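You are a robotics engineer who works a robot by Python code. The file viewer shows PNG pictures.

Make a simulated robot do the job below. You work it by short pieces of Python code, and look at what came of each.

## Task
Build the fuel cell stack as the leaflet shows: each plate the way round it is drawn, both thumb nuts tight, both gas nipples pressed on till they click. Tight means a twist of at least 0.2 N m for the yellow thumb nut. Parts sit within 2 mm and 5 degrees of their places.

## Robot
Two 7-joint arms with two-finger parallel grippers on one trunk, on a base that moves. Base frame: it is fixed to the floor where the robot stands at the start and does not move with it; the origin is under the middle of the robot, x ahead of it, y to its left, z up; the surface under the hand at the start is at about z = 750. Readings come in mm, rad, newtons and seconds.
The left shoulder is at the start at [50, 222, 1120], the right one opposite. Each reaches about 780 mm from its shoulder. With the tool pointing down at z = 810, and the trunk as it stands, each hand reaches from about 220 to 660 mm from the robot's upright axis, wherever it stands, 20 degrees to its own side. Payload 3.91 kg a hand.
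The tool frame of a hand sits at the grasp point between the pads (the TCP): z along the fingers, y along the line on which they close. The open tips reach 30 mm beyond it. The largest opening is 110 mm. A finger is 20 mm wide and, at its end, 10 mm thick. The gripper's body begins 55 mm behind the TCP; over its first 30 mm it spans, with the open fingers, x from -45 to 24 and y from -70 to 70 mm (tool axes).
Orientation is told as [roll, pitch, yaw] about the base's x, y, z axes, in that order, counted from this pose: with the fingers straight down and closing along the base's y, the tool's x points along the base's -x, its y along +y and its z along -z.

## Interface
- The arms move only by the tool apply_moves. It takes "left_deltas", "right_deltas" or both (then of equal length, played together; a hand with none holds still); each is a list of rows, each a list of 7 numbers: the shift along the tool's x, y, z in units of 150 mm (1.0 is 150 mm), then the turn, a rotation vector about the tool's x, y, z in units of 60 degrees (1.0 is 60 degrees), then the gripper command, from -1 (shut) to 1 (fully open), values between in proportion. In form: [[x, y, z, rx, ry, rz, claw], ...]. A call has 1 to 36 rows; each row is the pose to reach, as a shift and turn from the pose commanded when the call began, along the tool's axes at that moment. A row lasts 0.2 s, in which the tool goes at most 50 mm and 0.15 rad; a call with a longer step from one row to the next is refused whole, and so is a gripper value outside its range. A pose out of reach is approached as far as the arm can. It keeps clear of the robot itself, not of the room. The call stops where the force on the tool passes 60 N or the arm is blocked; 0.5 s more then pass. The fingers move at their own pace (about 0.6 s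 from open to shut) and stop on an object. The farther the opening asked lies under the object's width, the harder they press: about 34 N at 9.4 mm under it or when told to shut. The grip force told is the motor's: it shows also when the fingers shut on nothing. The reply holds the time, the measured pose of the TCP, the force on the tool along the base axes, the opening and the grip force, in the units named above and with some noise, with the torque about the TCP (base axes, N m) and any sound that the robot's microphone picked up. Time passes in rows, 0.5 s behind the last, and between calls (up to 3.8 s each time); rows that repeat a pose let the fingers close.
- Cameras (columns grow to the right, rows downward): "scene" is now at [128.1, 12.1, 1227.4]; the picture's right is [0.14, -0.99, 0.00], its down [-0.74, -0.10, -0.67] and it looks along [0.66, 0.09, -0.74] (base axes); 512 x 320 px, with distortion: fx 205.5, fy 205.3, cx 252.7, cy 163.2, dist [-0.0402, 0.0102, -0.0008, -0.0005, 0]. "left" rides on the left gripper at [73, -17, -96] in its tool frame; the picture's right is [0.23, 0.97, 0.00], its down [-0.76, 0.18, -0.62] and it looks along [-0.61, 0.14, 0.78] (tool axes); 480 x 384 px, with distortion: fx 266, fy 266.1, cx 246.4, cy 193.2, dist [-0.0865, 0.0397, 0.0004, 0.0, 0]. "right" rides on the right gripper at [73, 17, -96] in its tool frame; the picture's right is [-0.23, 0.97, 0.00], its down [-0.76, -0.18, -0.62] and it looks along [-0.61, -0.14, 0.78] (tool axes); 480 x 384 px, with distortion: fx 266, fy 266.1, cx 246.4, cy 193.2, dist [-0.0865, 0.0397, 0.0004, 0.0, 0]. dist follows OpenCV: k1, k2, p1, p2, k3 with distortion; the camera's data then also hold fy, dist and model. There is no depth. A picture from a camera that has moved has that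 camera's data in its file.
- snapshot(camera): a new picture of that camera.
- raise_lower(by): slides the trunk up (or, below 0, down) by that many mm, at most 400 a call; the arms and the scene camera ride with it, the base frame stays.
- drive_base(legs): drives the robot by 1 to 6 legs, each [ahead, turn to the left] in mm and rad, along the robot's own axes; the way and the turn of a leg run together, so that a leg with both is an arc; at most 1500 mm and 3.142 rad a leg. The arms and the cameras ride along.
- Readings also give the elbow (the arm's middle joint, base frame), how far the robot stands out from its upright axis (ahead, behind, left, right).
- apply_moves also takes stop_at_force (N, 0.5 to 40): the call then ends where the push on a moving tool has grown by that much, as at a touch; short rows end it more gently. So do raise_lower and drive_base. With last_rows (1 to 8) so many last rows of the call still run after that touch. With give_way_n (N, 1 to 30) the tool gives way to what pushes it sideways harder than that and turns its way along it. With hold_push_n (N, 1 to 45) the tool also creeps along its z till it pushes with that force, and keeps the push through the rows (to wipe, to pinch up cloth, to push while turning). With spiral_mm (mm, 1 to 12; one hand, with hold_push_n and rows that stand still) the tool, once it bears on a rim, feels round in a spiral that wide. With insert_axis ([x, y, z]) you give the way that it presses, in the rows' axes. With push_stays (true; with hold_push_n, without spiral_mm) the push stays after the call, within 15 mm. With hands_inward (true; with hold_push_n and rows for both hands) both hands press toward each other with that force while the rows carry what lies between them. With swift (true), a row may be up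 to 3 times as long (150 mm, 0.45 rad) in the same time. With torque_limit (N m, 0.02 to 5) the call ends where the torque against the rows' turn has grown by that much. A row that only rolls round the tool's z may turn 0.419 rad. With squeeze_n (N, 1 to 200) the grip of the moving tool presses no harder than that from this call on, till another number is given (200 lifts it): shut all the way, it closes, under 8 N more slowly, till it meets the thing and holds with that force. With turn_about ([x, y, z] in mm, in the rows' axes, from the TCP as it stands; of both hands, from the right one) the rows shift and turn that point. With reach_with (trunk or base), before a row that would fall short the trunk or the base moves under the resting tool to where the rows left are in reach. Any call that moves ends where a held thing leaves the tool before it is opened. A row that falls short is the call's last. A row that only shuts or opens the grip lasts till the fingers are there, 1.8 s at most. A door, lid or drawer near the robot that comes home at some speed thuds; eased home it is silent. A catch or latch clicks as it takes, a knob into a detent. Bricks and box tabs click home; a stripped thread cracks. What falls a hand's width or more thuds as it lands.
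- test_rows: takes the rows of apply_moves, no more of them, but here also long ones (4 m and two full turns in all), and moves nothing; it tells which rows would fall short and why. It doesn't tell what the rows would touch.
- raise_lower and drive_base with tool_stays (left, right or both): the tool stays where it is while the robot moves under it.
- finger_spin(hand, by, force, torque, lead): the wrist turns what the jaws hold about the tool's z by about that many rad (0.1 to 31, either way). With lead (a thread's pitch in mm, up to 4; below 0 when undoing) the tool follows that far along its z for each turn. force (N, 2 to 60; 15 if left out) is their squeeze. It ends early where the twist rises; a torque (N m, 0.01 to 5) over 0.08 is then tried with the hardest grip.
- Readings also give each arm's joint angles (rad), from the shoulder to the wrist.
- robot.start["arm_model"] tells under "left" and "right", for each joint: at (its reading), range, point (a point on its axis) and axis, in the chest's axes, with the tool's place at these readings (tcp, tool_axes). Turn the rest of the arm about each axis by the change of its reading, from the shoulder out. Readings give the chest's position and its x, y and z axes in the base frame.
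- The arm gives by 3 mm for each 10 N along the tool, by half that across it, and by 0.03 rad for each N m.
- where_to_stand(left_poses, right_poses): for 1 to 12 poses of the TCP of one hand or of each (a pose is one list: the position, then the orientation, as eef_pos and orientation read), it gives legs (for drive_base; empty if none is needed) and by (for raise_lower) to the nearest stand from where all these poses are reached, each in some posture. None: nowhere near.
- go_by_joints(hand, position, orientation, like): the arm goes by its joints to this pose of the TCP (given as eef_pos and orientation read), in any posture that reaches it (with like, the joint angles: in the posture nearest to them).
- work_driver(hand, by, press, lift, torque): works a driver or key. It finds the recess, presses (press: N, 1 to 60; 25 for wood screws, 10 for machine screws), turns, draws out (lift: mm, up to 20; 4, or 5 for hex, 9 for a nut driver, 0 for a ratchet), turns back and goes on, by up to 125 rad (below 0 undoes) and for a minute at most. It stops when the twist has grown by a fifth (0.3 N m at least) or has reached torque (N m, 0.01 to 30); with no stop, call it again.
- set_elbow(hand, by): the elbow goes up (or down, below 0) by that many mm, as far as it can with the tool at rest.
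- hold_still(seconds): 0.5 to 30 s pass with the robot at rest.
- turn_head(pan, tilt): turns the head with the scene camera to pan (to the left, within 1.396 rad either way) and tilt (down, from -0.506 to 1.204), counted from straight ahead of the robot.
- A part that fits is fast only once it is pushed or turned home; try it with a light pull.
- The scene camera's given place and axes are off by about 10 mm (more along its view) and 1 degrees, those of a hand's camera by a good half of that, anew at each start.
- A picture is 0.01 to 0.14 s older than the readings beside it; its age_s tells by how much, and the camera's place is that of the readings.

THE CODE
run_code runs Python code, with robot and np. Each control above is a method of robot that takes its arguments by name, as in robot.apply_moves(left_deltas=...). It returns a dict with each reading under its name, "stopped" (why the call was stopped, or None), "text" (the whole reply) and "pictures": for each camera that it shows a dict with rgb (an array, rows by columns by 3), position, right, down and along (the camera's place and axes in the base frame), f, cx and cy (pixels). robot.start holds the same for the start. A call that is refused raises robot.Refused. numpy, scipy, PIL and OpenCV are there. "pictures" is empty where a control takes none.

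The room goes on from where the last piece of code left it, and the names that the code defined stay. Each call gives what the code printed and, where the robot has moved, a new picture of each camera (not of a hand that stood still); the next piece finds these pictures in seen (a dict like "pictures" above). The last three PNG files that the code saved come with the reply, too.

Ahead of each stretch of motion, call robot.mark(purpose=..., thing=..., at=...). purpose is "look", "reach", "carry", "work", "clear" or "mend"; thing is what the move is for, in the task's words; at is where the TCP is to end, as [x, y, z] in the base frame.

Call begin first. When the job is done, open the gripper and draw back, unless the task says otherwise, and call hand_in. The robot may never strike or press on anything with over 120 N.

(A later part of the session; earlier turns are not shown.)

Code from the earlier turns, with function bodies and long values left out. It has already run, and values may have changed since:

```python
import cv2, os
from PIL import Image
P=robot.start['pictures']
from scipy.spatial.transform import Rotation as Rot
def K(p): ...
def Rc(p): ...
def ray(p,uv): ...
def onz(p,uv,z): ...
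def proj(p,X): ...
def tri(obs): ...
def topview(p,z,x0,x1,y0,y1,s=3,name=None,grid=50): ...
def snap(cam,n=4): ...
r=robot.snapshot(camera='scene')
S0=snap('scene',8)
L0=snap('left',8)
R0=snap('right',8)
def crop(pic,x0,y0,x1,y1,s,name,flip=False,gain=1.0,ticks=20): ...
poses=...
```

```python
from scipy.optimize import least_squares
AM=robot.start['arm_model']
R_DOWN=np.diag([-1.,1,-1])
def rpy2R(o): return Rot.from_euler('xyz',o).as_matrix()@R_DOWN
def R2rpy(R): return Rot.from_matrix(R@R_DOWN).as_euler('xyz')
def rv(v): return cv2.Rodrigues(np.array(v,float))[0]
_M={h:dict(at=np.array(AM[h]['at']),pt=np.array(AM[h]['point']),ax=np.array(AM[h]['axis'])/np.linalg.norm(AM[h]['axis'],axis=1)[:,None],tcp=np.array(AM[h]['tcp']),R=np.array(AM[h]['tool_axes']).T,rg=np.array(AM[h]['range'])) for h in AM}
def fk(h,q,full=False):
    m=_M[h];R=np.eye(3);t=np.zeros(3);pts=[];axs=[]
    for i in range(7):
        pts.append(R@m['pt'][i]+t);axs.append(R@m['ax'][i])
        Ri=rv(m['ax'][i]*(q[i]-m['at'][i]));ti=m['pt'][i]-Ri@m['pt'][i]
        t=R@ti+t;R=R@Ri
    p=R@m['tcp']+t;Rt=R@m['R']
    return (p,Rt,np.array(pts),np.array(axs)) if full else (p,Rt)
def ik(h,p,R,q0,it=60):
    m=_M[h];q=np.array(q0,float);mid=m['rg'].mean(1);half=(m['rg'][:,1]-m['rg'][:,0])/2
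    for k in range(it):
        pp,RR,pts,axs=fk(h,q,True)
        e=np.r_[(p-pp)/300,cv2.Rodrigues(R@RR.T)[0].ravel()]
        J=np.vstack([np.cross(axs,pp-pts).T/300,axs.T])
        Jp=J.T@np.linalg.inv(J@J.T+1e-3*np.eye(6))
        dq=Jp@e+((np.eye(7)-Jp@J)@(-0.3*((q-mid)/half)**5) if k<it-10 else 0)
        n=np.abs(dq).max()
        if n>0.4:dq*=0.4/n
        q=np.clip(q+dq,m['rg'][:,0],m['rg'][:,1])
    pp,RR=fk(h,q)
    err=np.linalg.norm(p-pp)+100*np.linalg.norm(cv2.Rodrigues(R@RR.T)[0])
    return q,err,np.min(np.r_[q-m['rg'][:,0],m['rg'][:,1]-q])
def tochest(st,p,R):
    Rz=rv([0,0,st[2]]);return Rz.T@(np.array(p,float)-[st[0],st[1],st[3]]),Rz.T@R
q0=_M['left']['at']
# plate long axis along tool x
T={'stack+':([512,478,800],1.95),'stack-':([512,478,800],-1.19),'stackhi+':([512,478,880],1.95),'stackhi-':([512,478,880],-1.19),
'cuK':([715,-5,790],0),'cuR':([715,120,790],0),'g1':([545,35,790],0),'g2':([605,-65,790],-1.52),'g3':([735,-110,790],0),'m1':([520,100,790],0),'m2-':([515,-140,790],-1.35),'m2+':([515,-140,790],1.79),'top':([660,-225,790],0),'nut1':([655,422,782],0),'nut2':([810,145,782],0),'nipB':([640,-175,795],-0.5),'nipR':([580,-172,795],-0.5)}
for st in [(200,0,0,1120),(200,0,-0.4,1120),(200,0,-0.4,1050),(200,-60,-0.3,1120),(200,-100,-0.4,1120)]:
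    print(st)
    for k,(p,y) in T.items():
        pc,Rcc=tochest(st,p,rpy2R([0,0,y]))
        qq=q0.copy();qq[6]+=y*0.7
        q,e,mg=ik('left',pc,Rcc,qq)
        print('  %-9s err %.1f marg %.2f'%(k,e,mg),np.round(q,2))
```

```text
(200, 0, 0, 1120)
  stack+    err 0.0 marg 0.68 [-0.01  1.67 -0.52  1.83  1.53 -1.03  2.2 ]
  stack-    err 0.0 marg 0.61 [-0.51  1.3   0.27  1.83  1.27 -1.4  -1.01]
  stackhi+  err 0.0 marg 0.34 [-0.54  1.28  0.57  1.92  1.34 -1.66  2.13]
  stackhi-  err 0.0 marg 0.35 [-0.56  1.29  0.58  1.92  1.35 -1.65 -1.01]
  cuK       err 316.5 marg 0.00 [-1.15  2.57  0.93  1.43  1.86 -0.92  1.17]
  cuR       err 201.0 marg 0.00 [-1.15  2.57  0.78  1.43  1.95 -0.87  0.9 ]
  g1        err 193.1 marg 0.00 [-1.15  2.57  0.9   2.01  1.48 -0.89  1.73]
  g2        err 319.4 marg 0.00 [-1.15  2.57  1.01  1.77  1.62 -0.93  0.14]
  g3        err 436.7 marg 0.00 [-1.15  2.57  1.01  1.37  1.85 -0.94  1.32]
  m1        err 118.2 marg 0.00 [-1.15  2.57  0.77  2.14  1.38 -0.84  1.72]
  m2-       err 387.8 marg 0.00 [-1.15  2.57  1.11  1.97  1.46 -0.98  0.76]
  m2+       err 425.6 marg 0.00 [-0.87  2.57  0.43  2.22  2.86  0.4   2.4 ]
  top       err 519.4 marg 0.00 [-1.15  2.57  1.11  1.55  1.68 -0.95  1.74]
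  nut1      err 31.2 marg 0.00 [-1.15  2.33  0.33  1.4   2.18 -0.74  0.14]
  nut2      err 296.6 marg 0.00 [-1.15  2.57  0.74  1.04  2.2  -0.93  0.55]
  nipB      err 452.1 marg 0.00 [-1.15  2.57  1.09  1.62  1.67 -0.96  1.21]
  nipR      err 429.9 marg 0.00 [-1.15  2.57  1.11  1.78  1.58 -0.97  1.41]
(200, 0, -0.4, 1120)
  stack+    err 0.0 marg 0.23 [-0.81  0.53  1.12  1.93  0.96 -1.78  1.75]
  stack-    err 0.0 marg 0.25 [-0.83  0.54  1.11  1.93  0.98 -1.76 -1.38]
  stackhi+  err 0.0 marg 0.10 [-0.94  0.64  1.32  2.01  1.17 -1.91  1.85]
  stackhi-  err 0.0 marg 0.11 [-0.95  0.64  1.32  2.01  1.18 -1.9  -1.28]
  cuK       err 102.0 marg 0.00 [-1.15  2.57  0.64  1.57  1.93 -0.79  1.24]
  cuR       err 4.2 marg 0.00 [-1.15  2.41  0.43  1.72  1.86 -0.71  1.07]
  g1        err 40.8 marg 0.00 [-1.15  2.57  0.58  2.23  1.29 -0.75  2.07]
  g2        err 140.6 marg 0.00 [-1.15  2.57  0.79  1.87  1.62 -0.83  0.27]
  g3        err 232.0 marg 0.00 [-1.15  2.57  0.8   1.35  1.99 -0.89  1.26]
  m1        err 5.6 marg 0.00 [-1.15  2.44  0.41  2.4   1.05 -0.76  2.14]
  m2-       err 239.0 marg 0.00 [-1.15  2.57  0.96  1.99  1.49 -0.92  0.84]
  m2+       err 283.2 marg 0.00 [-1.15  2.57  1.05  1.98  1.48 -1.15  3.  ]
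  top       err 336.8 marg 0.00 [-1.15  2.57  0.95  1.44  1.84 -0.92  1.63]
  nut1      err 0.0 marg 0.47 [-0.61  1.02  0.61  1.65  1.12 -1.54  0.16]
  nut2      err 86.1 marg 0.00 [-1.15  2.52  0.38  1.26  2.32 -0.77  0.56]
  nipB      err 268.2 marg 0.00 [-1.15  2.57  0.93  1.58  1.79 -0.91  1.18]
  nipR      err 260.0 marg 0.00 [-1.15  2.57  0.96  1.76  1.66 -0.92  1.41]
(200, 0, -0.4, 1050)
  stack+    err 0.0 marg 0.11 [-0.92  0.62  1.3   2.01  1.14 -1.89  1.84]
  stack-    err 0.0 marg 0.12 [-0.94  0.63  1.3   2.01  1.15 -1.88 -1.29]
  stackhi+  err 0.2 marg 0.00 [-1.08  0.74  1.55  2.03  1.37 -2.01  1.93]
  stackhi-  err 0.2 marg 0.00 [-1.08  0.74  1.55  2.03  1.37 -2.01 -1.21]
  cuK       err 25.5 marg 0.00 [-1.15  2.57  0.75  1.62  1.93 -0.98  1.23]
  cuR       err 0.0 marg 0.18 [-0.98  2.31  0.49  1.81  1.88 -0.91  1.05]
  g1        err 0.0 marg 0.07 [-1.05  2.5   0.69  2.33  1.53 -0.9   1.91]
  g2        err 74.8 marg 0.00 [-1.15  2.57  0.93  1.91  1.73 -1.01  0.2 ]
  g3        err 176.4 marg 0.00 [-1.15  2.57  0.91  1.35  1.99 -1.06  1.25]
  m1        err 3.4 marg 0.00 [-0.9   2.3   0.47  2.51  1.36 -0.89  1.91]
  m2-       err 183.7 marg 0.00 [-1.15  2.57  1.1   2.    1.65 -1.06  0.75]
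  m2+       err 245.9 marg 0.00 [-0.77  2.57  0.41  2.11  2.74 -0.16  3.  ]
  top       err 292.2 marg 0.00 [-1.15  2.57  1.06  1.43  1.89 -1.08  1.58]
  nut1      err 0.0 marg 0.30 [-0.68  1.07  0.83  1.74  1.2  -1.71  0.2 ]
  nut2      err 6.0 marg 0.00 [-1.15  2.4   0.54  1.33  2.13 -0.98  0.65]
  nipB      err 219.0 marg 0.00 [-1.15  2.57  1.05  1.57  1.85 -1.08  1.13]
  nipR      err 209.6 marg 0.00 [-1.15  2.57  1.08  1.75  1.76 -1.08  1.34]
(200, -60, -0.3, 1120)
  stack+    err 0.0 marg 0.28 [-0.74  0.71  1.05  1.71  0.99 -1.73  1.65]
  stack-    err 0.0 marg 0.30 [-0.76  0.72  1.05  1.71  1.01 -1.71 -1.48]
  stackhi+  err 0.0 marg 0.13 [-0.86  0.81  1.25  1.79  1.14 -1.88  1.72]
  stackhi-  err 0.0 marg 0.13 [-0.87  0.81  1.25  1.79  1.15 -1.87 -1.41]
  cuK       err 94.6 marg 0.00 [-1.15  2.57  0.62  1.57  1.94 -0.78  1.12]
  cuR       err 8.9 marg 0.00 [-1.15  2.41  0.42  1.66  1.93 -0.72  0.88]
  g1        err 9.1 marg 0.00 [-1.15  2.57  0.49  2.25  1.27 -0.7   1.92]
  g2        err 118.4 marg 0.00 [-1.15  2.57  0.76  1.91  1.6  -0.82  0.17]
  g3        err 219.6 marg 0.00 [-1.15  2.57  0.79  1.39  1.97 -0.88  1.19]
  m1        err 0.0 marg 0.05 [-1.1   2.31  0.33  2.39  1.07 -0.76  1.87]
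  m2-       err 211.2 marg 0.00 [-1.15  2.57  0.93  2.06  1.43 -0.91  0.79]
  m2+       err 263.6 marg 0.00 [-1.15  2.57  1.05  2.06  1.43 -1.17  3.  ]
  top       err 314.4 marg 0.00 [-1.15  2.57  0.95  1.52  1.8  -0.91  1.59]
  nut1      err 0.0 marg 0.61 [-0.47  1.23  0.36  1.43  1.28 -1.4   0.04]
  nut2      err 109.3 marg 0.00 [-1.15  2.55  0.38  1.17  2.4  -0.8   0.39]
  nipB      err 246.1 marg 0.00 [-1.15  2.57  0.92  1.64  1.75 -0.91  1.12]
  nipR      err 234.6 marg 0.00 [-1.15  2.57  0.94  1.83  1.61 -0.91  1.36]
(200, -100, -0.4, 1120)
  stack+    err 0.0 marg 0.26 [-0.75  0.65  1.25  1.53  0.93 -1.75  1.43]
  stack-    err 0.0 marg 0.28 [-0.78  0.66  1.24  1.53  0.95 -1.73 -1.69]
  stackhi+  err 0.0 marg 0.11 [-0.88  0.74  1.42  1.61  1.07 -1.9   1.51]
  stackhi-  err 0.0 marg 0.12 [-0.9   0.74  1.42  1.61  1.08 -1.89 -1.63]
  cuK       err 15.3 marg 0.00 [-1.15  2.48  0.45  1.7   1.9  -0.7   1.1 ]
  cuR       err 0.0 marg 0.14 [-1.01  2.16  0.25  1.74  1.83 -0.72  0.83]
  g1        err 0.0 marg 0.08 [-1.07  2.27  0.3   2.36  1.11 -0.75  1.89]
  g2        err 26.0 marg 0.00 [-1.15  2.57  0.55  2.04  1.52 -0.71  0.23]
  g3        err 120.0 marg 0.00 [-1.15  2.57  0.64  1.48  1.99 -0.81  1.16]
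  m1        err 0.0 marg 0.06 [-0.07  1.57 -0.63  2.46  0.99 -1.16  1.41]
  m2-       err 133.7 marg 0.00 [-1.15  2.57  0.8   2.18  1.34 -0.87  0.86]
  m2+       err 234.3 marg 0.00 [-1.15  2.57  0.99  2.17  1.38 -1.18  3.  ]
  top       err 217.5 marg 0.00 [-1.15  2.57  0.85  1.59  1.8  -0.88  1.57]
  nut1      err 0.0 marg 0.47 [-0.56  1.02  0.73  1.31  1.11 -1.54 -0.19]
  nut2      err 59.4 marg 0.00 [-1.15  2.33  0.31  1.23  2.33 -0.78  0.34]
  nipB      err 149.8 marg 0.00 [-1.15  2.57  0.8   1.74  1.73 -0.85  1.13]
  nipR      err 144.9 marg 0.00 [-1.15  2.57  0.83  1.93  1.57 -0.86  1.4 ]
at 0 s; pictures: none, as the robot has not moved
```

```python
qr=_M['right']['at']
print(fk('left',qr,True)[:3])
for st in [(200,0,0,1120),(200,0,-0.3,1120),(200,0,-0.5,1120),(200,0,-0.5,1050),(200,-60,-0.3,1120),(200,-60,-0.3,1050)]:
    print(st)
    for k,(p,y) in T.items():
        pc,Rcc=tochest(st,p,rpy2R([0,0,y]))
        best=None
        for qq in ([1.5,0.5,-1.5,1.6,-1.3,1.5,0],[1.5,0.5,-1.5,1.6,1.8,-1.5,0]):
          for j7 in (-1.5,1.5):
            qq=np.array(qq,float);qq[6]=j7
            q,e,mg=ik('left',pc,Rcc,qq,40)
            if best is None or e-mg<best[1]-best[2]: best=(q,e,mg)
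        q,e,mg=best
        print('  %-9s err %.1f marg %.2f'%(k,e,mg),np.round(q,2))
```

```text
],
       [ 50.        , 222.2       ,   0.        ],
       [126.25882814, 266.48392629,  14.25780498],
       [313.83391677, 352.46205676,  48.96626513],
       [353.35205757, 267.07756911,  54.83787611],
       [396.53552582,  76.14267459,  59.79207879],
       [396.5218317 ,  76.19944728,   4.79201889]]))
(200, 0, 0, 1120)
  stack+    err 0.0 marg 0.68 [ 0.94  1.62 -1.41  1.83 -1.67  1.11 -0.95]
  stack-    err 0.0 marg 0.68 [ 0.94  1.62 -1.41  1.83 -1.67  1.11  2.19]
  stackhi+  err 0.0 marg 0.60 [ 1.1   1.71 -1.32  1.92 -1.59  1.35 -0.97]
  stackhi-  err 0.0 marg 0.60 [ 1.1   1.71 -1.32  1.92 -1.59  1.35  2.17]
  cuK       err 0.0 marg 0.44 [ 1.27  0.04 -1.56  0.98  1.32 -1.4   0.95]
  cuR       err 0.0 marg 0.71 [ 1.36  0.41 -1.71  1.26 -1.69  1.3  -2.26]
  g1        err 0.0 marg 0.63 [ 1.36  0.37 -1.82  1.89 -1.87  1.33 -1.57]
  g2        err 0.0 marg 0.43 [ 1.27  0.03 -1.66  1.38  1.29 -1.42 -0.13]
  g3        err 121.4 marg 0.00 [ 1.28 -0.4  -1.62  0.03 -1.69  1.33 -2.54]
  m1        err 0.0 marg 0.42 [ 1.31  0.62 -1.8   2.09 -1.96  1.35 -1.6 ]
  m2-       err 0.0 marg 0.21 [ 1.22 -0.19 -1.7   1.42  1.24 -1.46  0.3 ]
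  m2+       err 0.0 marg 0.20 [ 1.3  -0.21 -1.79  1.42 -1.81  1.38  0.33]
  top       err 268.1 marg 0.00 [ 1.24 -0.4  -1.61  0.03 -1.74  1.33 -2.45]
  nut1      err 0.0 marg 0.72 [ 1.11  1.11 -1.42  1.39  1.42 -1.28  0.29]
  nut2      err 0.0 marg 0.29 [ 1.28  0.02 -1.36  0.33  1.29 -1.36  0.3 ]
  nipB      err 50.1 marg 0.00 [ 1.22 -0.4  -1.54  0.6   1.24 -1.43  0.59]
  nipR      err 0.0 marg 0.06 [ 1.21 -0.34 -1.62  1.01  1.24 -1.46  0.88]
(200, 0, -0.3, 1120)
  stack+    err 0.0 marg 0.53 [ 0.75  2.04 -1.61  1.93 -1.46  0.73 -1.06]
  stack-    err 0.0 marg 0.53 [ 0.76  2.04 -1.61  1.93 -1.46  0.73  2.08]
  stackhi+  err 0.0 marg 0.36 [ 1.07  2.21 -1.55  2.01  1.68 -1.11  2.03]
  stackhi-  err 0.0 marg 0.36 [ 1.09  2.21 -1.56  2.01  1.68 -1.12 -1.11]
  cuK       err 0.0 marg 0.70 [ 1.35  0.53 -1.7   1.42 -1.73  1.31 -1.92]
  cuR       err 0.0 marg 0.71 [ 1.29  0.9  -1.64  1.62 -1.77  1.3  -2.08]
  g1        err 0.0 marg 0.37 [ 1.26  0.75 -1.76  2.14 -1.99  1.37 -1.39]
  g2        err 0.0 marg 0.61 [ 1.27  0.42 -1.67  1.7   1.27 -1.4   0.1 ]
  g3        err 0.0 marg 0.54 [ 1.28  0.14 -1.54  0.94  1.34 -1.4   1.11]
  m1        err 0.0 marg 0.18 [ 1.12  1.01 -1.68  2.33 -2.09  1.39 -1.46]
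  m2-       err 0.0 marg 0.54 [ 1.28  0.14 -1.73  1.7   1.25 -1.42  0.56]
  m2+       err 0.0 marg 0.52 [ 1.36  0.12 -1.82  1.7  -1.82  1.33  0.58]
  top       err 0.0 marg 0.18 [ 1.26 -0.22 -1.53  0.7   1.29 -1.41  1.23]
  nut1      err 0.0 marg 0.90 [ 0.9   1.6  -1.43  1.61  1.57 -1.05  0.31]
  nut2      err 0.0 marg 0.66 [ 1.22  0.72 -1.46  1.1   1.39 -1.34  0.68]
  nipB      err 0.0 marg 0.44 [ 1.28  0.03 -1.6   1.15  1.32 -1.42  0.94]
  nipR      err 0.0 marg 0.47 [ 1.28  0.06 -1.66  1.39  1.3  -1.42  1.16]
(200, 0, -0.5, 1120)
  stack+    err 0.0 marg 0.35 [ 0.69  2.21 -1.87  1.91 -1.18  0.48 -1.32]
  stack-    err 0.0 marg 0.36 [ 0.65  2.2  -1.85  1.91 -1.14  0.46  1.8 ]
  stackhi+  err 0.0 marg 0.11 [ 0.86  2.46 -1.71  2.   -1.23  0.82 -1.33]
  stackhi-  err 0.0 marg 0.11 [ 0.8   2.45 -1.71  2.   -1.18  0.78  1.79]
  cuK       err 0.0 marg 0.70 [ 1.29  0.85 -1.64  1.64 -1.78  1.3  -1.82]
  cuR       err 0.0 marg 0.71 [ 1.15  1.22 -1.53  1.81 -1.8   1.26 -2.02]
  g1        err 0.0 marg 0.21 [ 1.13  1.02 -1.67  2.3  -2.07  1.38 -1.3 ]
  g2        err 0.0 marg 0.61 [ 1.23  0.7  -1.63  1.9   1.23 -1.39  0.22]
  g3        err 0.0 marg 0.70 [ 1.34  0.49 -1.68  1.26 -1.7   1.31 -1.84]
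  m1        err 0.0 marg 0.04 [ 0.92  1.28 -1.57  2.47 -2.19  1.34 -1.38]
  m2-       err 0.0 marg 0.61 [ 1.42  0.33 -1.89  1.88 -1.83  1.27 -2.39]
  m2+       err 0.0 marg 0.64 [ 1.35  0.35 -1.81  1.88 -1.87  1.34  0.73]
  top       err 0.0 marg 0.54 [ 1.28  0.14 -1.57  1.09  1.33 -1.4   1.47]
  nut1      err 0.0 marg 0.69 [ 0.87  1.88 -1.63  1.68  1.74 -0.83  0.23]
  nut2      err 0.0 marg 0.72 [ 1.13  1.08 -1.42  1.34  1.42 -1.29  0.77]
  nipB      err 0.0 marg 0.70 [ 1.38  0.33 -1.75  1.42 -1.72  1.31 -2.02]
  nipR      err 0.0 marg 0.69 [ 1.38  0.32 -1.78  1.61 -1.77  1.32 -1.8 ]
(200, 0, -0.5, 1050)
  stack+    err 0.0 marg 0.13 [ 0.83  2.43 -1.74  1.99 -1.22  0.77 -1.33]
  stack-    err 0.0 marg 0.14 [ 0.77  2.42 -1.73  1.99 -1.17  0.73  1.79]
  stackhi+  err 9.1 marg 0.00 [ 1.25  2.57 -1.51  2.01  1.77 -1.35  1.86]
  stackhi-  err 8.1 marg 0.00 [ 1.28  2.57 -1.51  2.01  1.75 -1.38 -1.27]
  cuK       err 0.0 marg 0.59 [ 1.46  0.89 -1.66  1.73 -1.66  1.41 -1.8 ]
  cuR       err 0.0 marg 0.59 [ 1.33  1.28 -1.52  1.89 -1.7   1.42 -2.02]
  g1        err 0.0 marg 0.11 [ 1.37  1.06 -1.67  2.41 -1.84  1.46 -1.27]
  g2        err 0.0 marg 0.53 [ 1.45  0.72 -1.67  1.98  1.41 -1.44  0.25]
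  g3        err 0.0 marg 0.61 [ 1.5   0.53 -1.7   1.35 -1.6   1.4  -1.81]
  m1        err 35.4 marg 0.00 [ 1.13  1.35 -1.5   2.51  1.22 -1.47  1.76]
  m2-       err 0.0 marg 0.55 [ 1.58  0.36 -1.82  1.96 -1.66  1.34 -2.38]
  m2+       err 0.0 marg 0.55 [ 1.55  0.36 -1.79  1.96 -1.67  1.36  0.76]
  top       err 0.0 marg 0.58 [ 1.5   0.17 -1.71  1.19 -1.58  1.41 -1.62]
  nut1      err 0.0 marg 0.56 [ 1.07  2.01 -1.57  1.77  1.7  -1.09  0.23]
  nut2      err 0.0 marg 0.61 [ 1.37  1.14 -1.55  1.44 -1.63  1.4  -2.34]
  nipB      err 0.0 marg 0.62 [ 1.54  0.36 -1.74  1.5  -1.59  1.39 -1.99]
  nipR      err 0.0 marg 0.63 [ 1.55  0.34 -1.76  1.69 -1.61  1.38 -1.78]
(200, -60, -0.3, 1120)
  stack+    err 0.0 marg 0.54 [ 0.83  2.02 -1.69  1.71 -1.28  0.76 -1.35]
  stack-    err 0.0 marg 0.54 [ 0.81  2.02 -1.68  1.71 -1.27  0.75  1.79]
  stackhi+  err 0.0 marg 0.38 [ 1.02  2.19 -1.56  1.79 -1.34  1.08 -1.34]
  stackhi-  err 0.0 marg 0.38 [ 0.98  2.19 -1.54  1.79 -1.31  1.05  1.79]
  cuK       err 0.0 marg 0.71 [ 1.32  0.71 -1.68  1.54 -1.75  1.3  -1.98]
  cuR       err 0.0 marg 0.73 [ 1.24  1.05 -1.59  1.66 -1.77  1.28 -2.21]
  g1        err 0.0 marg 0.27 [ 1.16  0.99 -1.68  2.25 -2.04  1.37 -1.52]
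  g2        err 0.0 marg 0.61 [ 1.24  0.62 -1.65  1.86  1.23 -1.39  0.06]
  g3        err 0.0 marg 0.70 [ 1.35  0.35 -1.7   1.18 -1.69  1.31 -1.99]
  m1        err 0.0 marg 0.12 [ 0.97  1.26 -1.56  2.39 -2.12  1.33 -1.64]
  m2-       err 0.0 marg 0.59 [ 1.27  0.33 -1.75  1.91  1.21 -1.41  0.58]
  m2+       err 0.0 marg 0.60 [ 1.35  0.32 -1.83  1.91 -1.89  1.34  0.61]
  top       err 0.0 marg 0.45 [ 1.27  0.05 -1.58  1.1   1.31 -1.41  1.37]
  nut1      err 0.0 marg 0.94 [ 0.89  1.62 -1.45  1.43  1.7  -1.03  0.08]
  nut2      err 0.0 marg 0.68 [ 1.19  0.85 -1.43  1.11  1.41 -1.33  0.57]
  nipB      err 0.0 marg 0.64 [ 1.39  0.24 -1.77  1.41 -1.72  1.31 -2.13]
  nipR      err 0.0 marg 0.65 [ 1.39  0.25 -1.8   1.63 -1.77  1.31 -1.91]
(200, -60, -0.3, 1050)
  stack+    err 0.0 marg 0.39 [ 1.    2.17 -1.58  1.78 -1.33  1.04 -1.34]
  stack-    err 0.0 marg 0.39 [ 0.96  2.17 -1.57  1.78 -1.31  1.02  1.79]
  stackhi+  err 0.0 marg 0.31 [ 1.15  2.26 -1.39  1.8   1.8  -1.36  1.8 ]
  stackhi-  err 0.0 marg 0.31 [ 1.18  2.25 -1.4   1.8   1.78 -1.39 -1.34]
  cuK       err 0.0 marg 0.60 [ 1.49  0.75 -1.69  1.63 -1.64  1.4  -1.96]
  cuR       err 0.0 marg 0.59 [ 1.41  1.1  -1.59  1.74 -1.67  1.42 -2.2 ]
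  g1        err 0.0 marg 0.16 [ 1.4   1.03 -1.68  2.35 -1.82  1.45 -1.5 ]
  g2        err 0.0 marg 0.56 [ 1.46  0.65 -1.68  1.95  1.42 -1.44  0.1 ]
  g3        err 0.0 marg 0.61 [ 1.51  0.39 -1.71  1.28 -1.58  1.4  -1.95]
  m1        err 0.0 marg 0.01 [ 1.22  1.33 -1.54  2.51 -1.87  1.46 -1.64]
  m2-       err 0.0 marg 0.51 [ 1.5   0.33 -1.75  2.    1.43 -1.42  0.63]
  m2+       err 0.0 marg 0.51 [ 1.56  0.32 -1.8   2.   -1.68  1.36  0.64]
  top       err 0.0 marg 0.49 [ 1.44  0.08 -1.62  1.2   1.47 -1.47  1.42]
  nut1      err 0.0 marg 0.77 [ 1.06  1.72 -1.41  1.52  1.66 -1.24  0.09]
  nut2      err 0.0 marg 0.56 [ 1.36  0.91 -1.5   1.22  1.48 -1.44  0.61]
  nipB      err 0.0 marg 0.62 [ 1.54  0.26 -1.75  1.5  -1.58  1.38 -2.11]
  nipR      err 0.0 marg 0.64 [ 1.56  0.27 -1.77  1.71 -1.61  1.37 -1.89]
at 0 s; pictures: none, as the robot has not moved
```

```python
def c2(x,y,x0,y0,s): return np.array([x0+(x+.5)/s-.5,y0+(y+.5)/s-.5])
s1=lambda x,y:c2(x,y,95,30,8); l1=lambda x,y:c2(x,y,120,60,4); s3=lambda x,y:c2(x,y,0,0,3)
for n,a,b in [('blue TL',s1(722,625),l1(331,686)),('blue TR',s1(925,630),l1(137,664)),('blue BL',s1(737,773),l1(347,558)),('blue BR',s1(927,780),l1(164,537)),('nut',s1(535,830),l1(517,504)),('rodL',s3(298,440),l1(898,325)),('rodR',s3(408,421),l1(604,368)),('rodLb',s3(325,481),l1(855,258)),('rodRb',s3(429,461),l1(597,296)),('cornerFR',s3(466,509),l1(484,150)),('cornerBR',s3(473,429),l1(533,420))]:
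    print(n,*tri([(S0,a),(L0,b)]))
for uv in [s1(1015,92),s1(65,90)]:
    d=ray(S0,uv)[0]
    for x in (700,740,780): print(S0['position']+d*(x-128)/d[0])
```

```text
blue TL [754.02958636 351.39206967 805.00849359] [array([ 0.5, -1.4]), array([ 1.3, -2.5])]
blue TR [758.88060631 255.09521741 807.14976684] [array([ 0.5, -1.4]), array([ 1.3, -2.5])]
blue BL [723.60450335 348.08275877 741.73192549] [array([ 0.6, -1.2]), array([ 1.2, -2. ])]
blue BR [725.26538169 253.21909428 747.27201605] [array([ 0.6, -1.4]), array([ 1.5, -2.5])]
nut [671.31460184 428.35492165 739.21028017] [array([ 0.6, -0.9]), array([ 1.2, -1.6])]
rodL [509.74500019 540.28095235 803.72318073] [array([-0.4,  0.3]), array([-0.7,  0.5])]
rodR [548.10992817 432.36145292 811.52086303] [array([ 0.6, -0.5]), array([ 1. , -1.1])]
rodLb [505.74114246 537.13120501 748.29157969] [array([ 0., -0.]), array([ 0.1, -0.1])]
rodRb [545.29113275 432.14672065 755.08717287] [array([ 0.3, -0.3]), array([ 0.6, -0.6])]
cornerFR [498.84001279 371.95259953 738.98773197] [array([ 0.5, -0.5]), array([ 0.9, -1. ])]
cornerBR [624.36753791 424.79973741 733.76394071] [array([ 0.6, -0.7]), array([ 1. , -1.3])]
[ 700.1         172.83501612 1048.71397259]
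[ 740.1         184.07522704 1036.2184462 ]
[ 780.1         195.31543796 1023.72291981]
[ 700.1         519.07422236 1039.17291852]
[ 740.1         554.52696518 1026.01018555]
[ 780.1         589.97970801 1012.84745258]
at 0 s; pictures: none, as the robot has not moved
```

```python
np.set_printoptions(precision=3,suppress=True,linewidth=160)
print(onz(S0,[s3(955,843),s3(1000,845),s3(450,798)],0))
for z in (50,100,200,300): print(onz(S0,[s3(660,932),s3(610,955),s3(705,955)],z))
print(onz(S0,[[0,319],[256,319],[400,319],[511,319]],200))
st=(201,-35,-0.35,1120)
pc,Rcc=tochest(st,[660,415,1010],rpy2R([0,-0.76,-0.1]))
q,e,mg=ik('left',pc,Rcc,[1.2,1.9,-1.4,1.9,1.6,-1.3,0]);print(pc,R2rpy(Rcc),q,e,mg,fk('left',q,True)[2])
```

```text
[[ 430.65  -300.004    0.   ]
 [ 437.365 -380.026    0.   ]
 [ 376.658  630.215    0.   ]]
[[226.099 183.549  50.   ]
 [185.68  253.274  50.   ]
 [206.632 107.335  50.   ]]
[[221.938 176.268 100.   ]
 [183.235 243.032 100.   ]
 [203.297 103.291 100.   ]]
[[213.614 161.707 200.   ]
 [178.344 222.548 200.   ]
 [196.627  95.202 200.   ]]
[[205.291 147.145 300.   ]
 [173.454 202.065 300.   ]
 [189.957  87.113 300.   ]]
[[   52.855  1043.264   200.   ]
 [  205.202     9.022   200.   ]
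 [  278.389  -574.26    200.   ]
 [  337.22  -1026.847   200.   ]]
[ 276.868  580.108 -110.   ] [-0.   -0.76  0.25] [ 1.564  2.265 -1.472  2.036  1.596 -0.893  0.03 ] 2.7847474288855413e-13 0.3005463406437885 [[  50.     157.8      0.   ]
 [  50.     222.2      0.   ]
 [  -7.117  290.882    0.4  ]
 [-125.061  463.691    3.179]
 [ -40.184  503.82    11.672]
 [ 149.984  547.705   27.661]
 [ 186.738  557.108  -12.16 ]]
at 0 s; pictures: none, as the robot has not moved
```

```python
LOG=[]
def show(r,h='left'):
    LOG.append(r)
    keys=[h+'_eef_pos',h+'_orientation',h+'_ft_force',h+'_torque',h+'_width',h+'_gripper_force',h+'_joint angles','chest position']
    print('stopped:',r['stopped'],'| t',r.get('time'))
    print('  '+' | '.join('%s %s'%(k.replace(h+'_',''),r.get(k)) for k in keys))
    known=set(robot.start.keys())
    for k in r:
        if k not in known: print('  ',k,':',r[k])
robot.mark(purpose='look',thing='leaflet',at=[277,580,1010])
r=robot.go_by_joints(hand='left',position=[277,580,1010],orientation=[0,-0.76,0.25],like=[float(x) for x in q])
print(r['text'])
```

```text
time: 4.4
left_eef_pos: [275.7, 579.0, 1009.7]
left_orientation: [0.003, -0.756, 0.245]
left_ft_force: [0.0, 0.6, -0.6]
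left_torque: [0.01, 0.02, -0.03]
left_width: 110.2
left_gripper_force: 0.1
left_joint angles: [1.491, 2.267, -1.435, 2.035, 1.628, -0.857, 0.026]
left_elbow: [-123.9, 463.6, 1133.4]
right_eef_pos: [397.3, -76.3, 989.7]
right_orientation: [0.001, 0.0, -0.002]
right_ft_force: [0.2, -0.2, 1.4]
right_torque: [-0.01, 0.02, -0.02]
right_width: 110.0
right_gripper_force: 0.1
right_joint angles: [1.761, 0.518, -1.583, 1.864, -1.391, 1.6, -1.792]
right_elbow: [314.6, -350.8, 1167.7]
trunk travel left (down, up): [-362.0, 120.0]
robot x, y, heading: [-1.6, 2.6, -0.001]
stands out: [442.0, 293.0, 650.0, 408.0]
chest position: [0.1, 0.8, 1116.2]
chest axes: [[1.0, 0.0, -0.0003], [0.0, 1.0, 0.0001], [0.0003, -0.0001, 1.0]]
head pan, tilt: [0.136, 0.838]
at 4 s; pictures: scene, left
```

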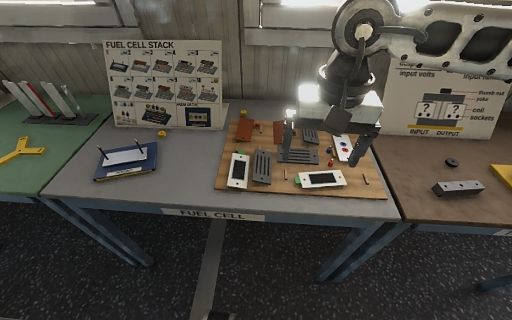

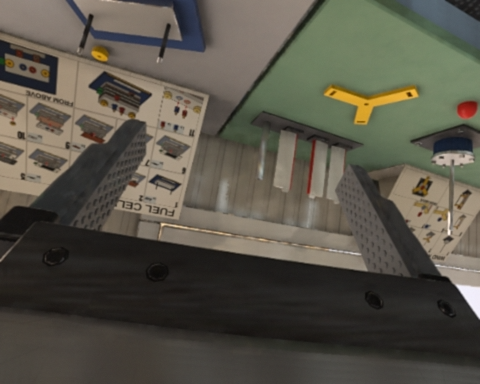

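```python
L1=snap('left',4);S1=snap('scene',4)
robot.mark(purpose='reach',thing='fuel cell bench and leaflet',at=[660,415,1010])
r=robot.drive_base(legs=[[203,-0.35]])
print(r['text'])
L2=snap('left',6);S2=snap('scene',6);R2=snap('right',6)
crop(L2,0,0,480,270,3,'a.png',flip=True,gain=1.3)
crop(S2,0,0,512,320,3,'b.png',gain=1.3,ticks=50)
```

```text
time: 10.5
left_eef_pos: [632.2, 429.2, 1010.1]
left_orientation: [0.002, -0.759, -0.077]
left_ft_force: [0.1, 0.4, -0.6]
left_torque: [0.04, -0.04, 0.0]
left_width: 110.2
left_gripper_force: 0.0
left_joint angles: [1.491, 2.269, -1.436, 2.035, 1.628, -0.853, 0.028]
left_elbow: [214.0, 450.4, 1136.0]
right_eef_pos: [535.9, -230.6, 990.6]
right_orientation: [0.0, 0.001, -0.326]
right_ft_force: [-0.3, -0.8, -0.4]
right_torque: [0.0, 0.0, -0.01]
right_width: 110.0
right_gripper_force: 0.1
right_joint angles: [1.759, 0.518, -1.583, 1.864, -1.391, 1.6, -1.792]
right_elbow: [367.7, -464.6, 1167.8]
trunk travel left (down, up): [-359.0, 123.0]
robot x, y, heading: [183.4, -31.7, -0.323]
stands out: [442.0, 293.0, 650.0, 407.0]
chest position: [184.5, -31.3, 1117.5]
chest axes: [[0.9477, -0.3191, 0.0], [0.3191, 0.9477, 0.0], [0.0, 0.0, 1.0]]
head pan, tilt: [0.136, 0.836]
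stops so far: 1
stopped in leg 1: the robot was blocked (the scanner: something stands in the base's way); the commanded pose is now the measured one
at 10 s; pictures: scene, right, left, a.png, b.png
```

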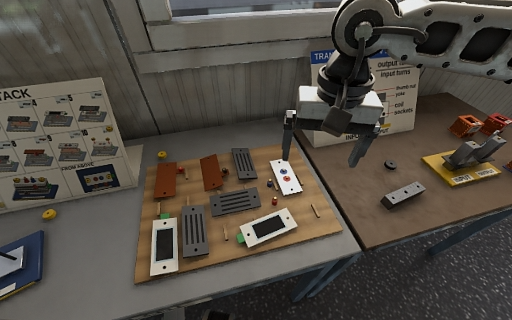

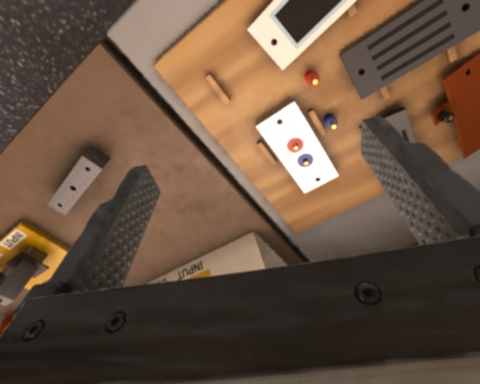

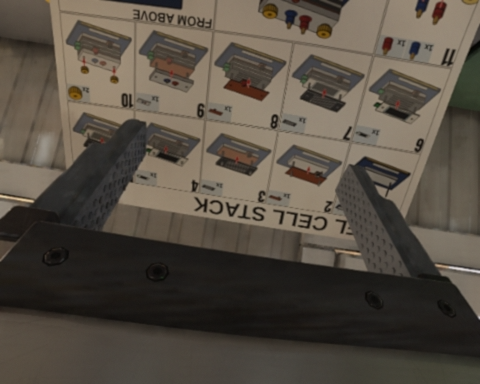

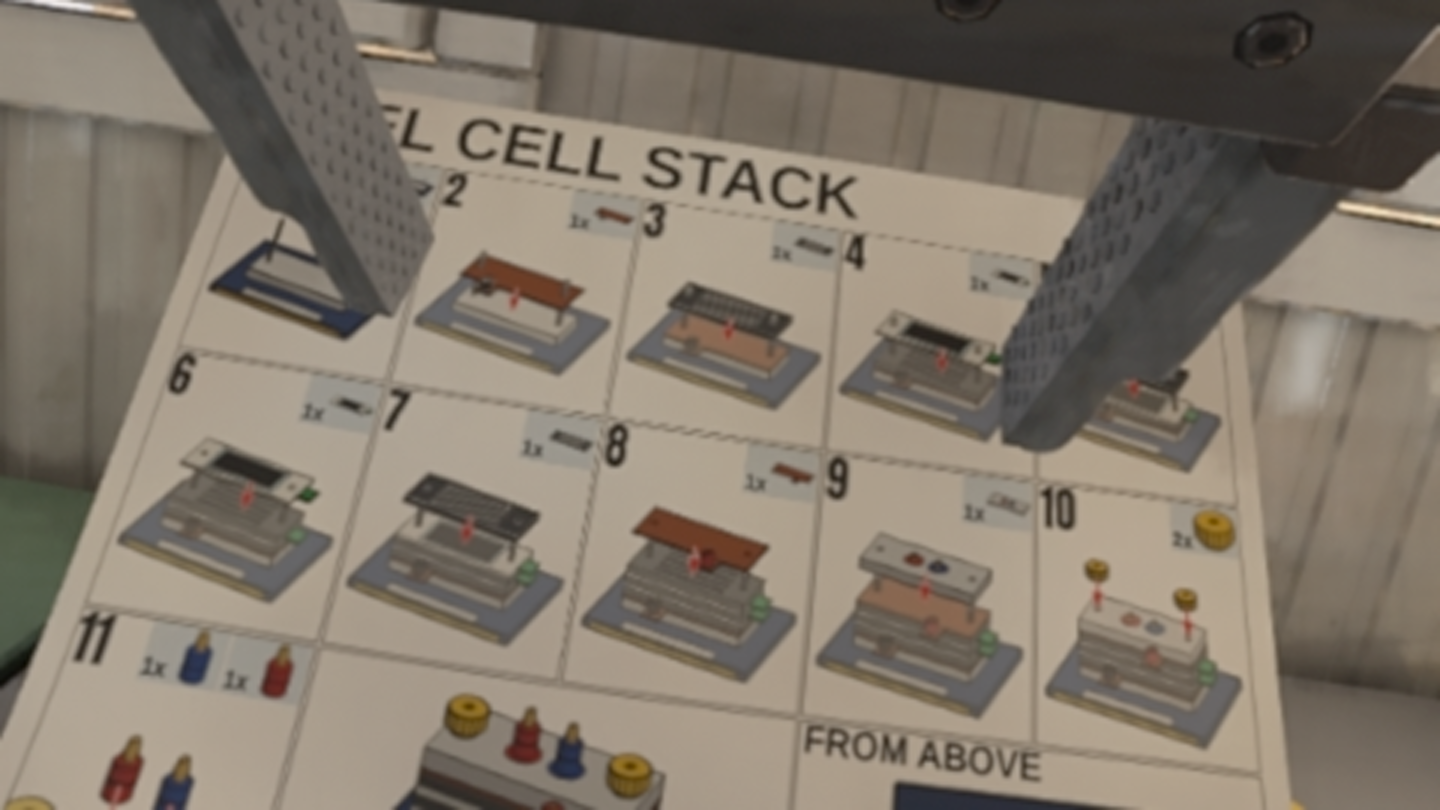

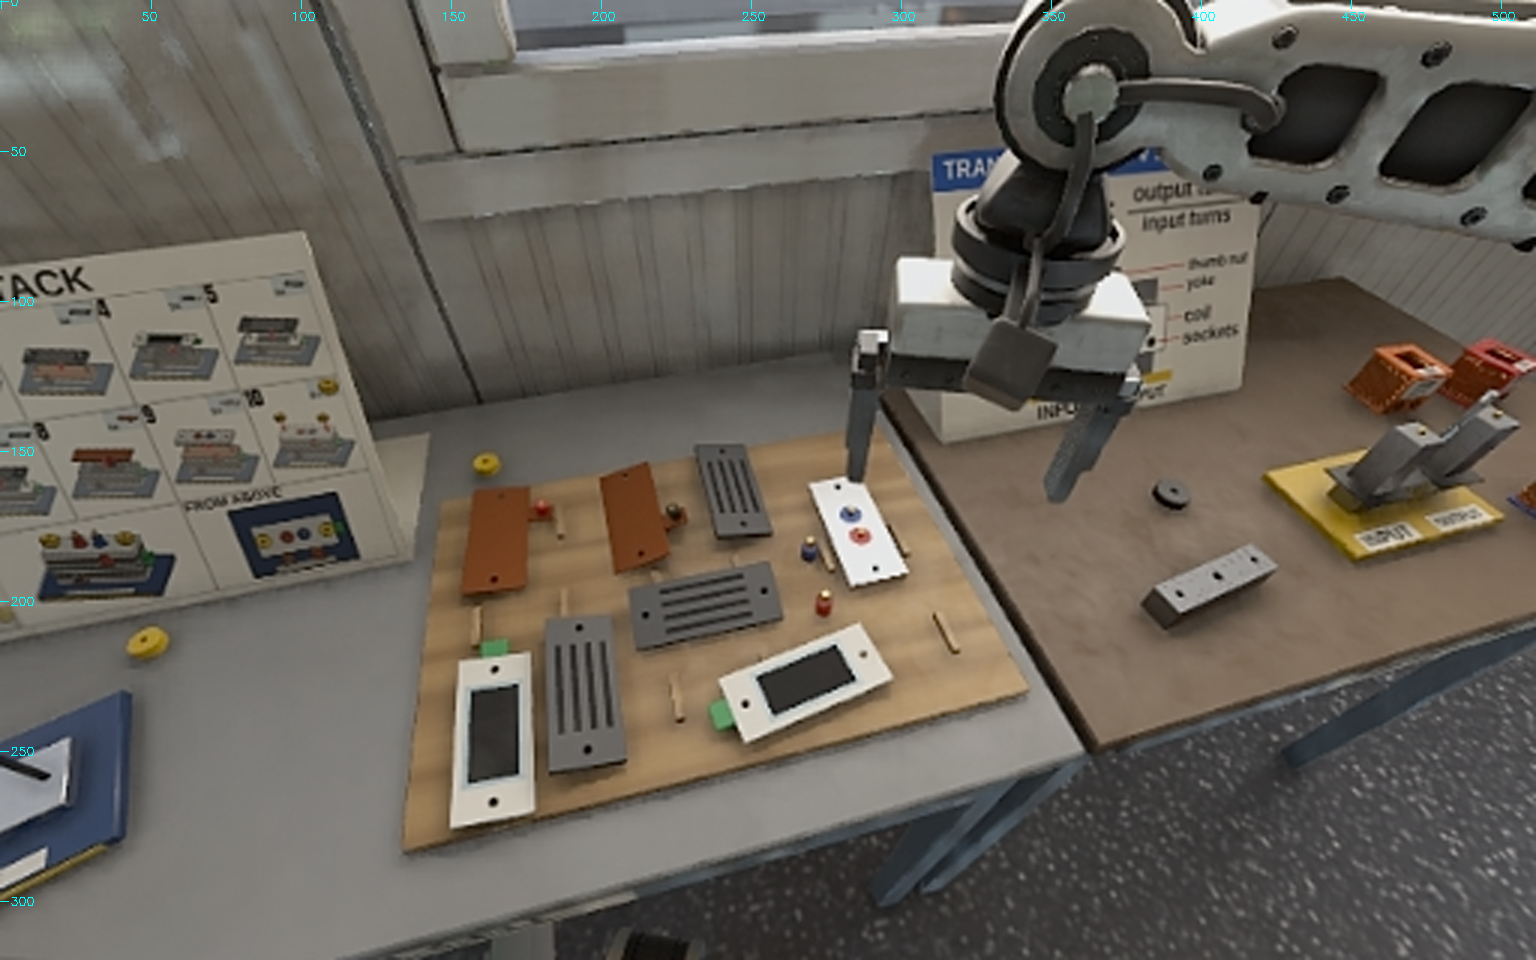

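```python
L2=snap('left',16)
crop(L2,135,120,350,215,7,'a.png',flip=True,gain=1.3)
crop(L2,205,30,450,145,6,'b.png',flip=True,gain=1.3)
crop(L2,55,0,290,120,6,'c.png',flip=True,gain=1.3)
```

```text
at 10 s; pictures: a.png, b.png, c.png
```

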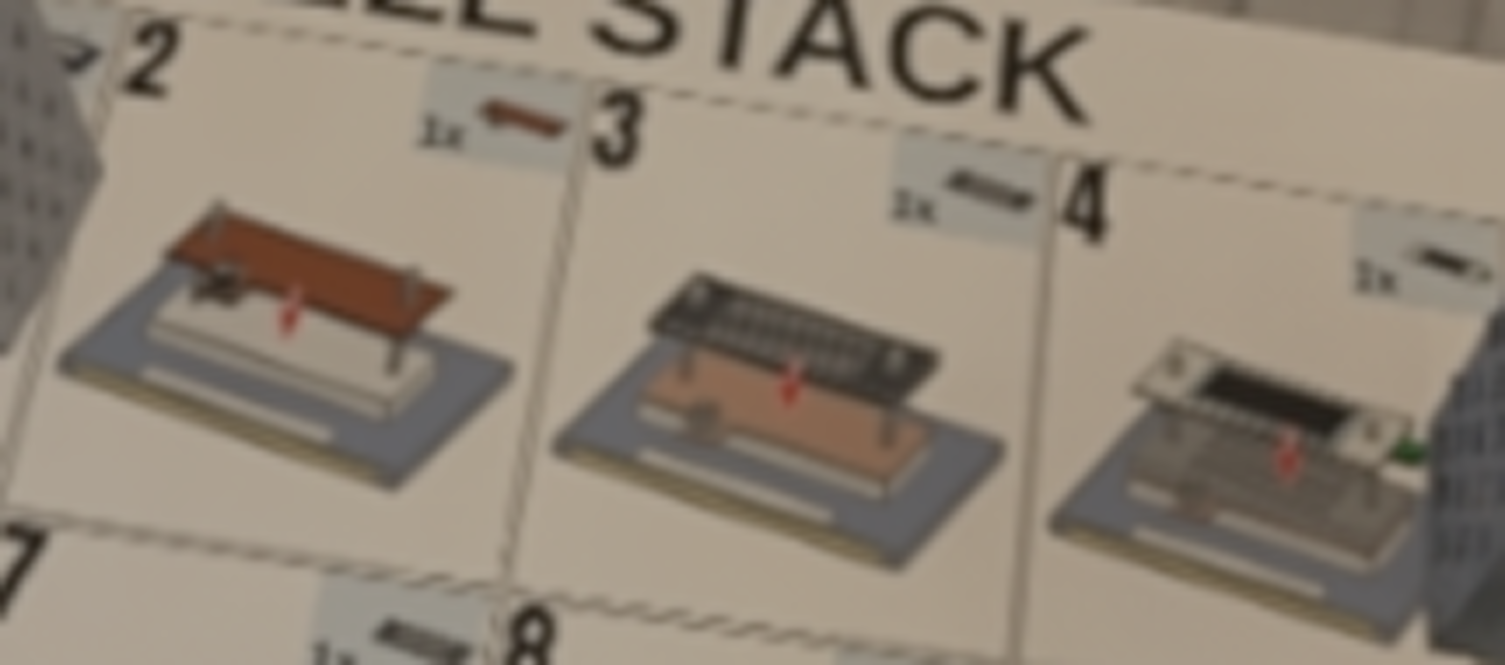

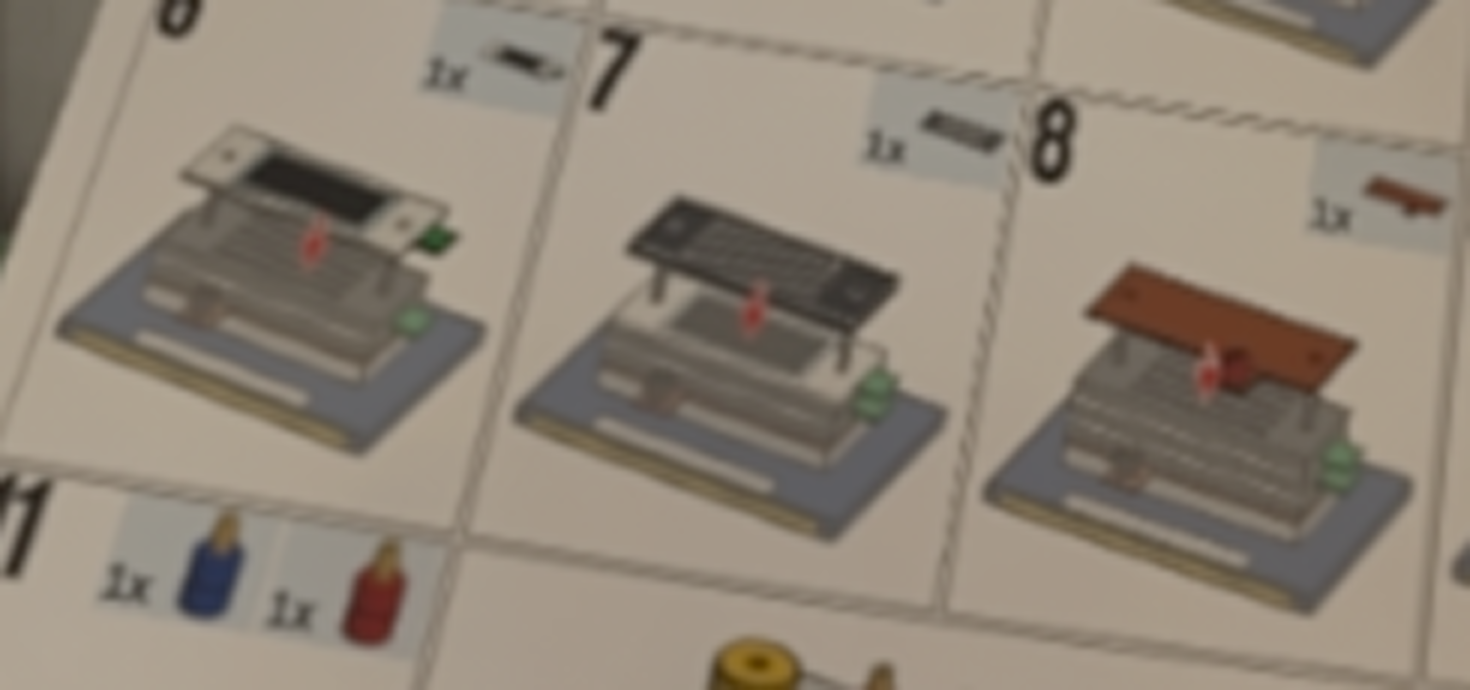

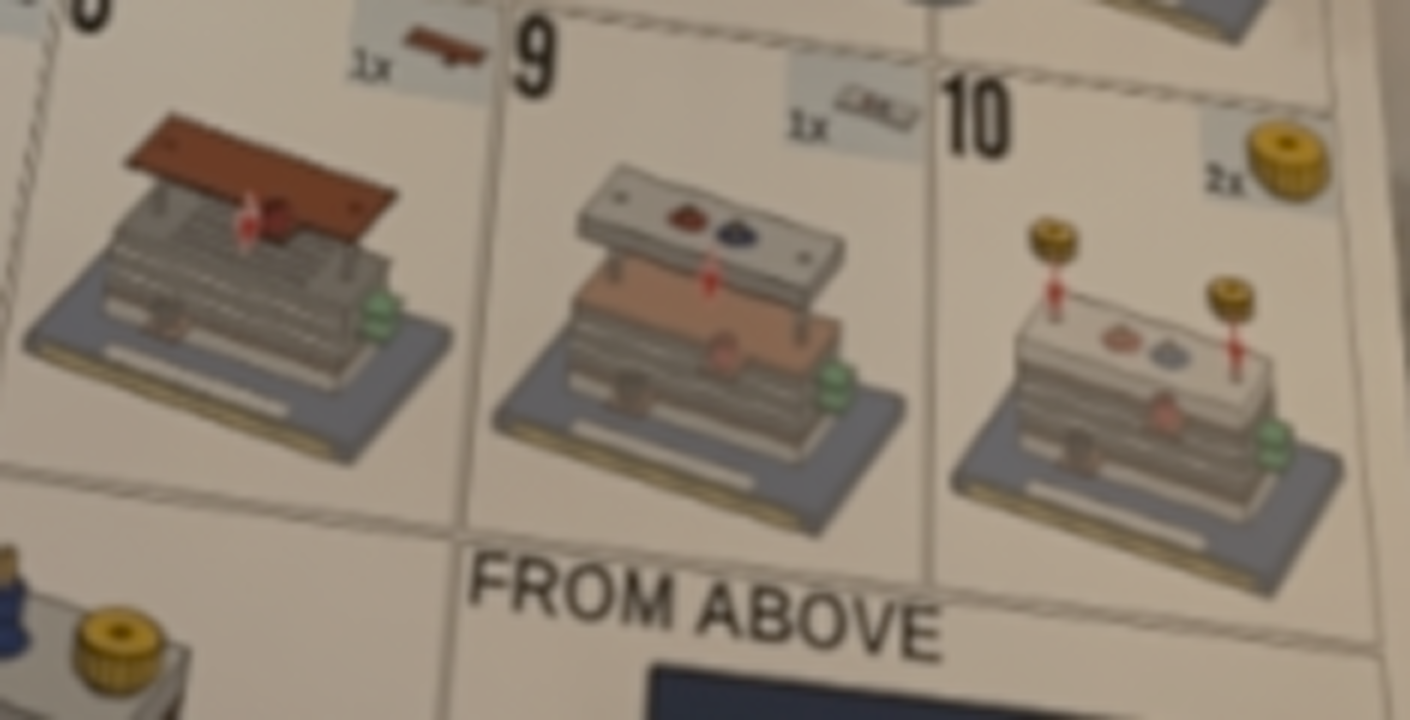

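```python
def pose(r,h='left'): return np.array(r[h+'_eef_pos'],float),rpy2R(r[h+'_orientation'])
for h,pairs in (('left',[(robot.start,L0),(r,L2),(r,seen['left'] if 'left' in seen else L2)]),('right',[(robot.start,R0),(r,R2)])):
    for rr,p in pairs:
        t,R=pose(rr,h)
        print(h,R.T@(p['position']-t),Rot.from_matrix(R.T@Rc(p)).as_rotvec())
        pc,Rq=fk(h,rr[h+'_joint angles']);C=np.array(rr['chest axes']).T
        print('   fk-eef',C@pc+rr['chest position']-t,Rot.from_matrix(C@Rq@R.T).as_rotvec())
t=np.array([275.7,579,1009.7]);R=rpy2R([.003,-.756,.245]);print(R.T@(L1['position']-t),Rot.from_matrix(R.T@Rc(L1)).as_rotvec())
for i in range(4):
    p=robot.snapshot(camera='left')['pictures']['left'];print(p['position'],p['along'],p['age_s'])
print(r['pictures'].keys())
if 'left' in r['pictures']: print(r['pictures']['left']['position'])
rD=r
```

```text
left [ 70.733 -16.659 -96.7  ] [-0.568 -0.449  1.289]
   fk-eef [ 1.398 -1.339  1.011] [ 0.001  0.    -0.002]
left [ 70.525 -16.297 -94.495] [-0.569 -0.45   1.288]
   fk-eef [0.179 1.086 0.527] [ 0.001 -0.002  0.001]
left [ 70.525 -16.297 -94.495] [-0.569 -0.45   1.288]
   fk-eef [0.179 1.086 0.527] [ 0.001 -0.002  0.001]
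right [ 72.831  15.35  -96.085] [-0.478 -0.604  1.722]
   fk-eef [-0.158 -0.474  0.765] [-0.001 -0.001  0.003]
right [ 72.429  17.876 -94.228] [-0.479 -0.604  1.724]
   fk-eef [ 0.343  0.963 -0.908] [ 0.    -0.001 -0.001]
[ 70.544 -17.226 -94.191] [-0.569 -0.448  1.287]
[ 515.1  421.7 1030.1] [ 0.987  0.068 -0.149] 0.017
[ 515.1  421.7 1030.1] [ 0.987  0.068 -0.149] 0.017
[ 515.1  421.7 1030.1] [ 0.987  0.068 -0.149] 0.017
[ 515.1  421.7 1030.1] [ 0.987  0.068 -0.149] 0.017
dict_keys([])
at 10 s; pictures: none, as the robot has not moved
```

```python
HE0={'left':(np.array([70.6,-16.7,-95.1]),rv([-0.5687,-0.449,1.288])),'right':(np.array([72.6,16.6,-95.2]),rv([-0.4785,-0.604,1.723]))}
def camat(p,t,R,he):
    q=dict(p);q['position']=t+R@he[0];M=R@he[1];q['right'],q['down'],q['along']=M.T;return q
def overlay(pic,box,s,name,segs=[],pts=[],gain=1.0,ticks=20):
    x0,y0,x1,y1=box
    im=crop(pic,x0,y0,x1,y1,s,None,gain=gain,ticks=ticks)
    f=lambda X:np.round(((proj(pic,X)-[x0,y0]+.5)*s-.5)*16).astype(np.int32)
    for sg in segs:
        sg=np.array(sg,float);pp=np.vstack([np.linspace(a,b,8) for a,b in zip(sg[:-1],sg[1:])])
        cv2.polylines(im,[f(pp)],False,(0,255,0),1,cv2.LINE_AA,4)
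    for X in pts:
        u=f(X)[0];cv2.circle(im,(int(u[0]),int(u[1])),40,(255,0,255),1,cv2.LINE_AA,4)
    if name:Image.fromarray(im).save(name)
    return im
def fsegs(w):
    o=[]
    for sy in (1,-1):
        a=sy*w/2;b=sy*(w/2+10)
        o+=[[[10,a,-30],[10,a,30],[-10,a,30],[-10,a,-30]],[[10,a,30],[10,b,30],[10,b,10]]]
    return o
pt=camat(L2,np.zeros(3),np.eye(3),HE0['left'])
overlay(pt,(20,100,180,250),6,'a.png',fsegs(110),gain=1.6)
overlay(pt,(310,150,470,300),6,'b.png',fsegs(110),gain=1.6)
pt=camat(R2,np.zeros(3),np.eye(3),HE0['right'])
overlay(pt,(20,100,480,310),3,'c.png',fsegs(110),gain=1.6)
```

```text
at 10 s; pictures: a.png, b.png, c.png
```

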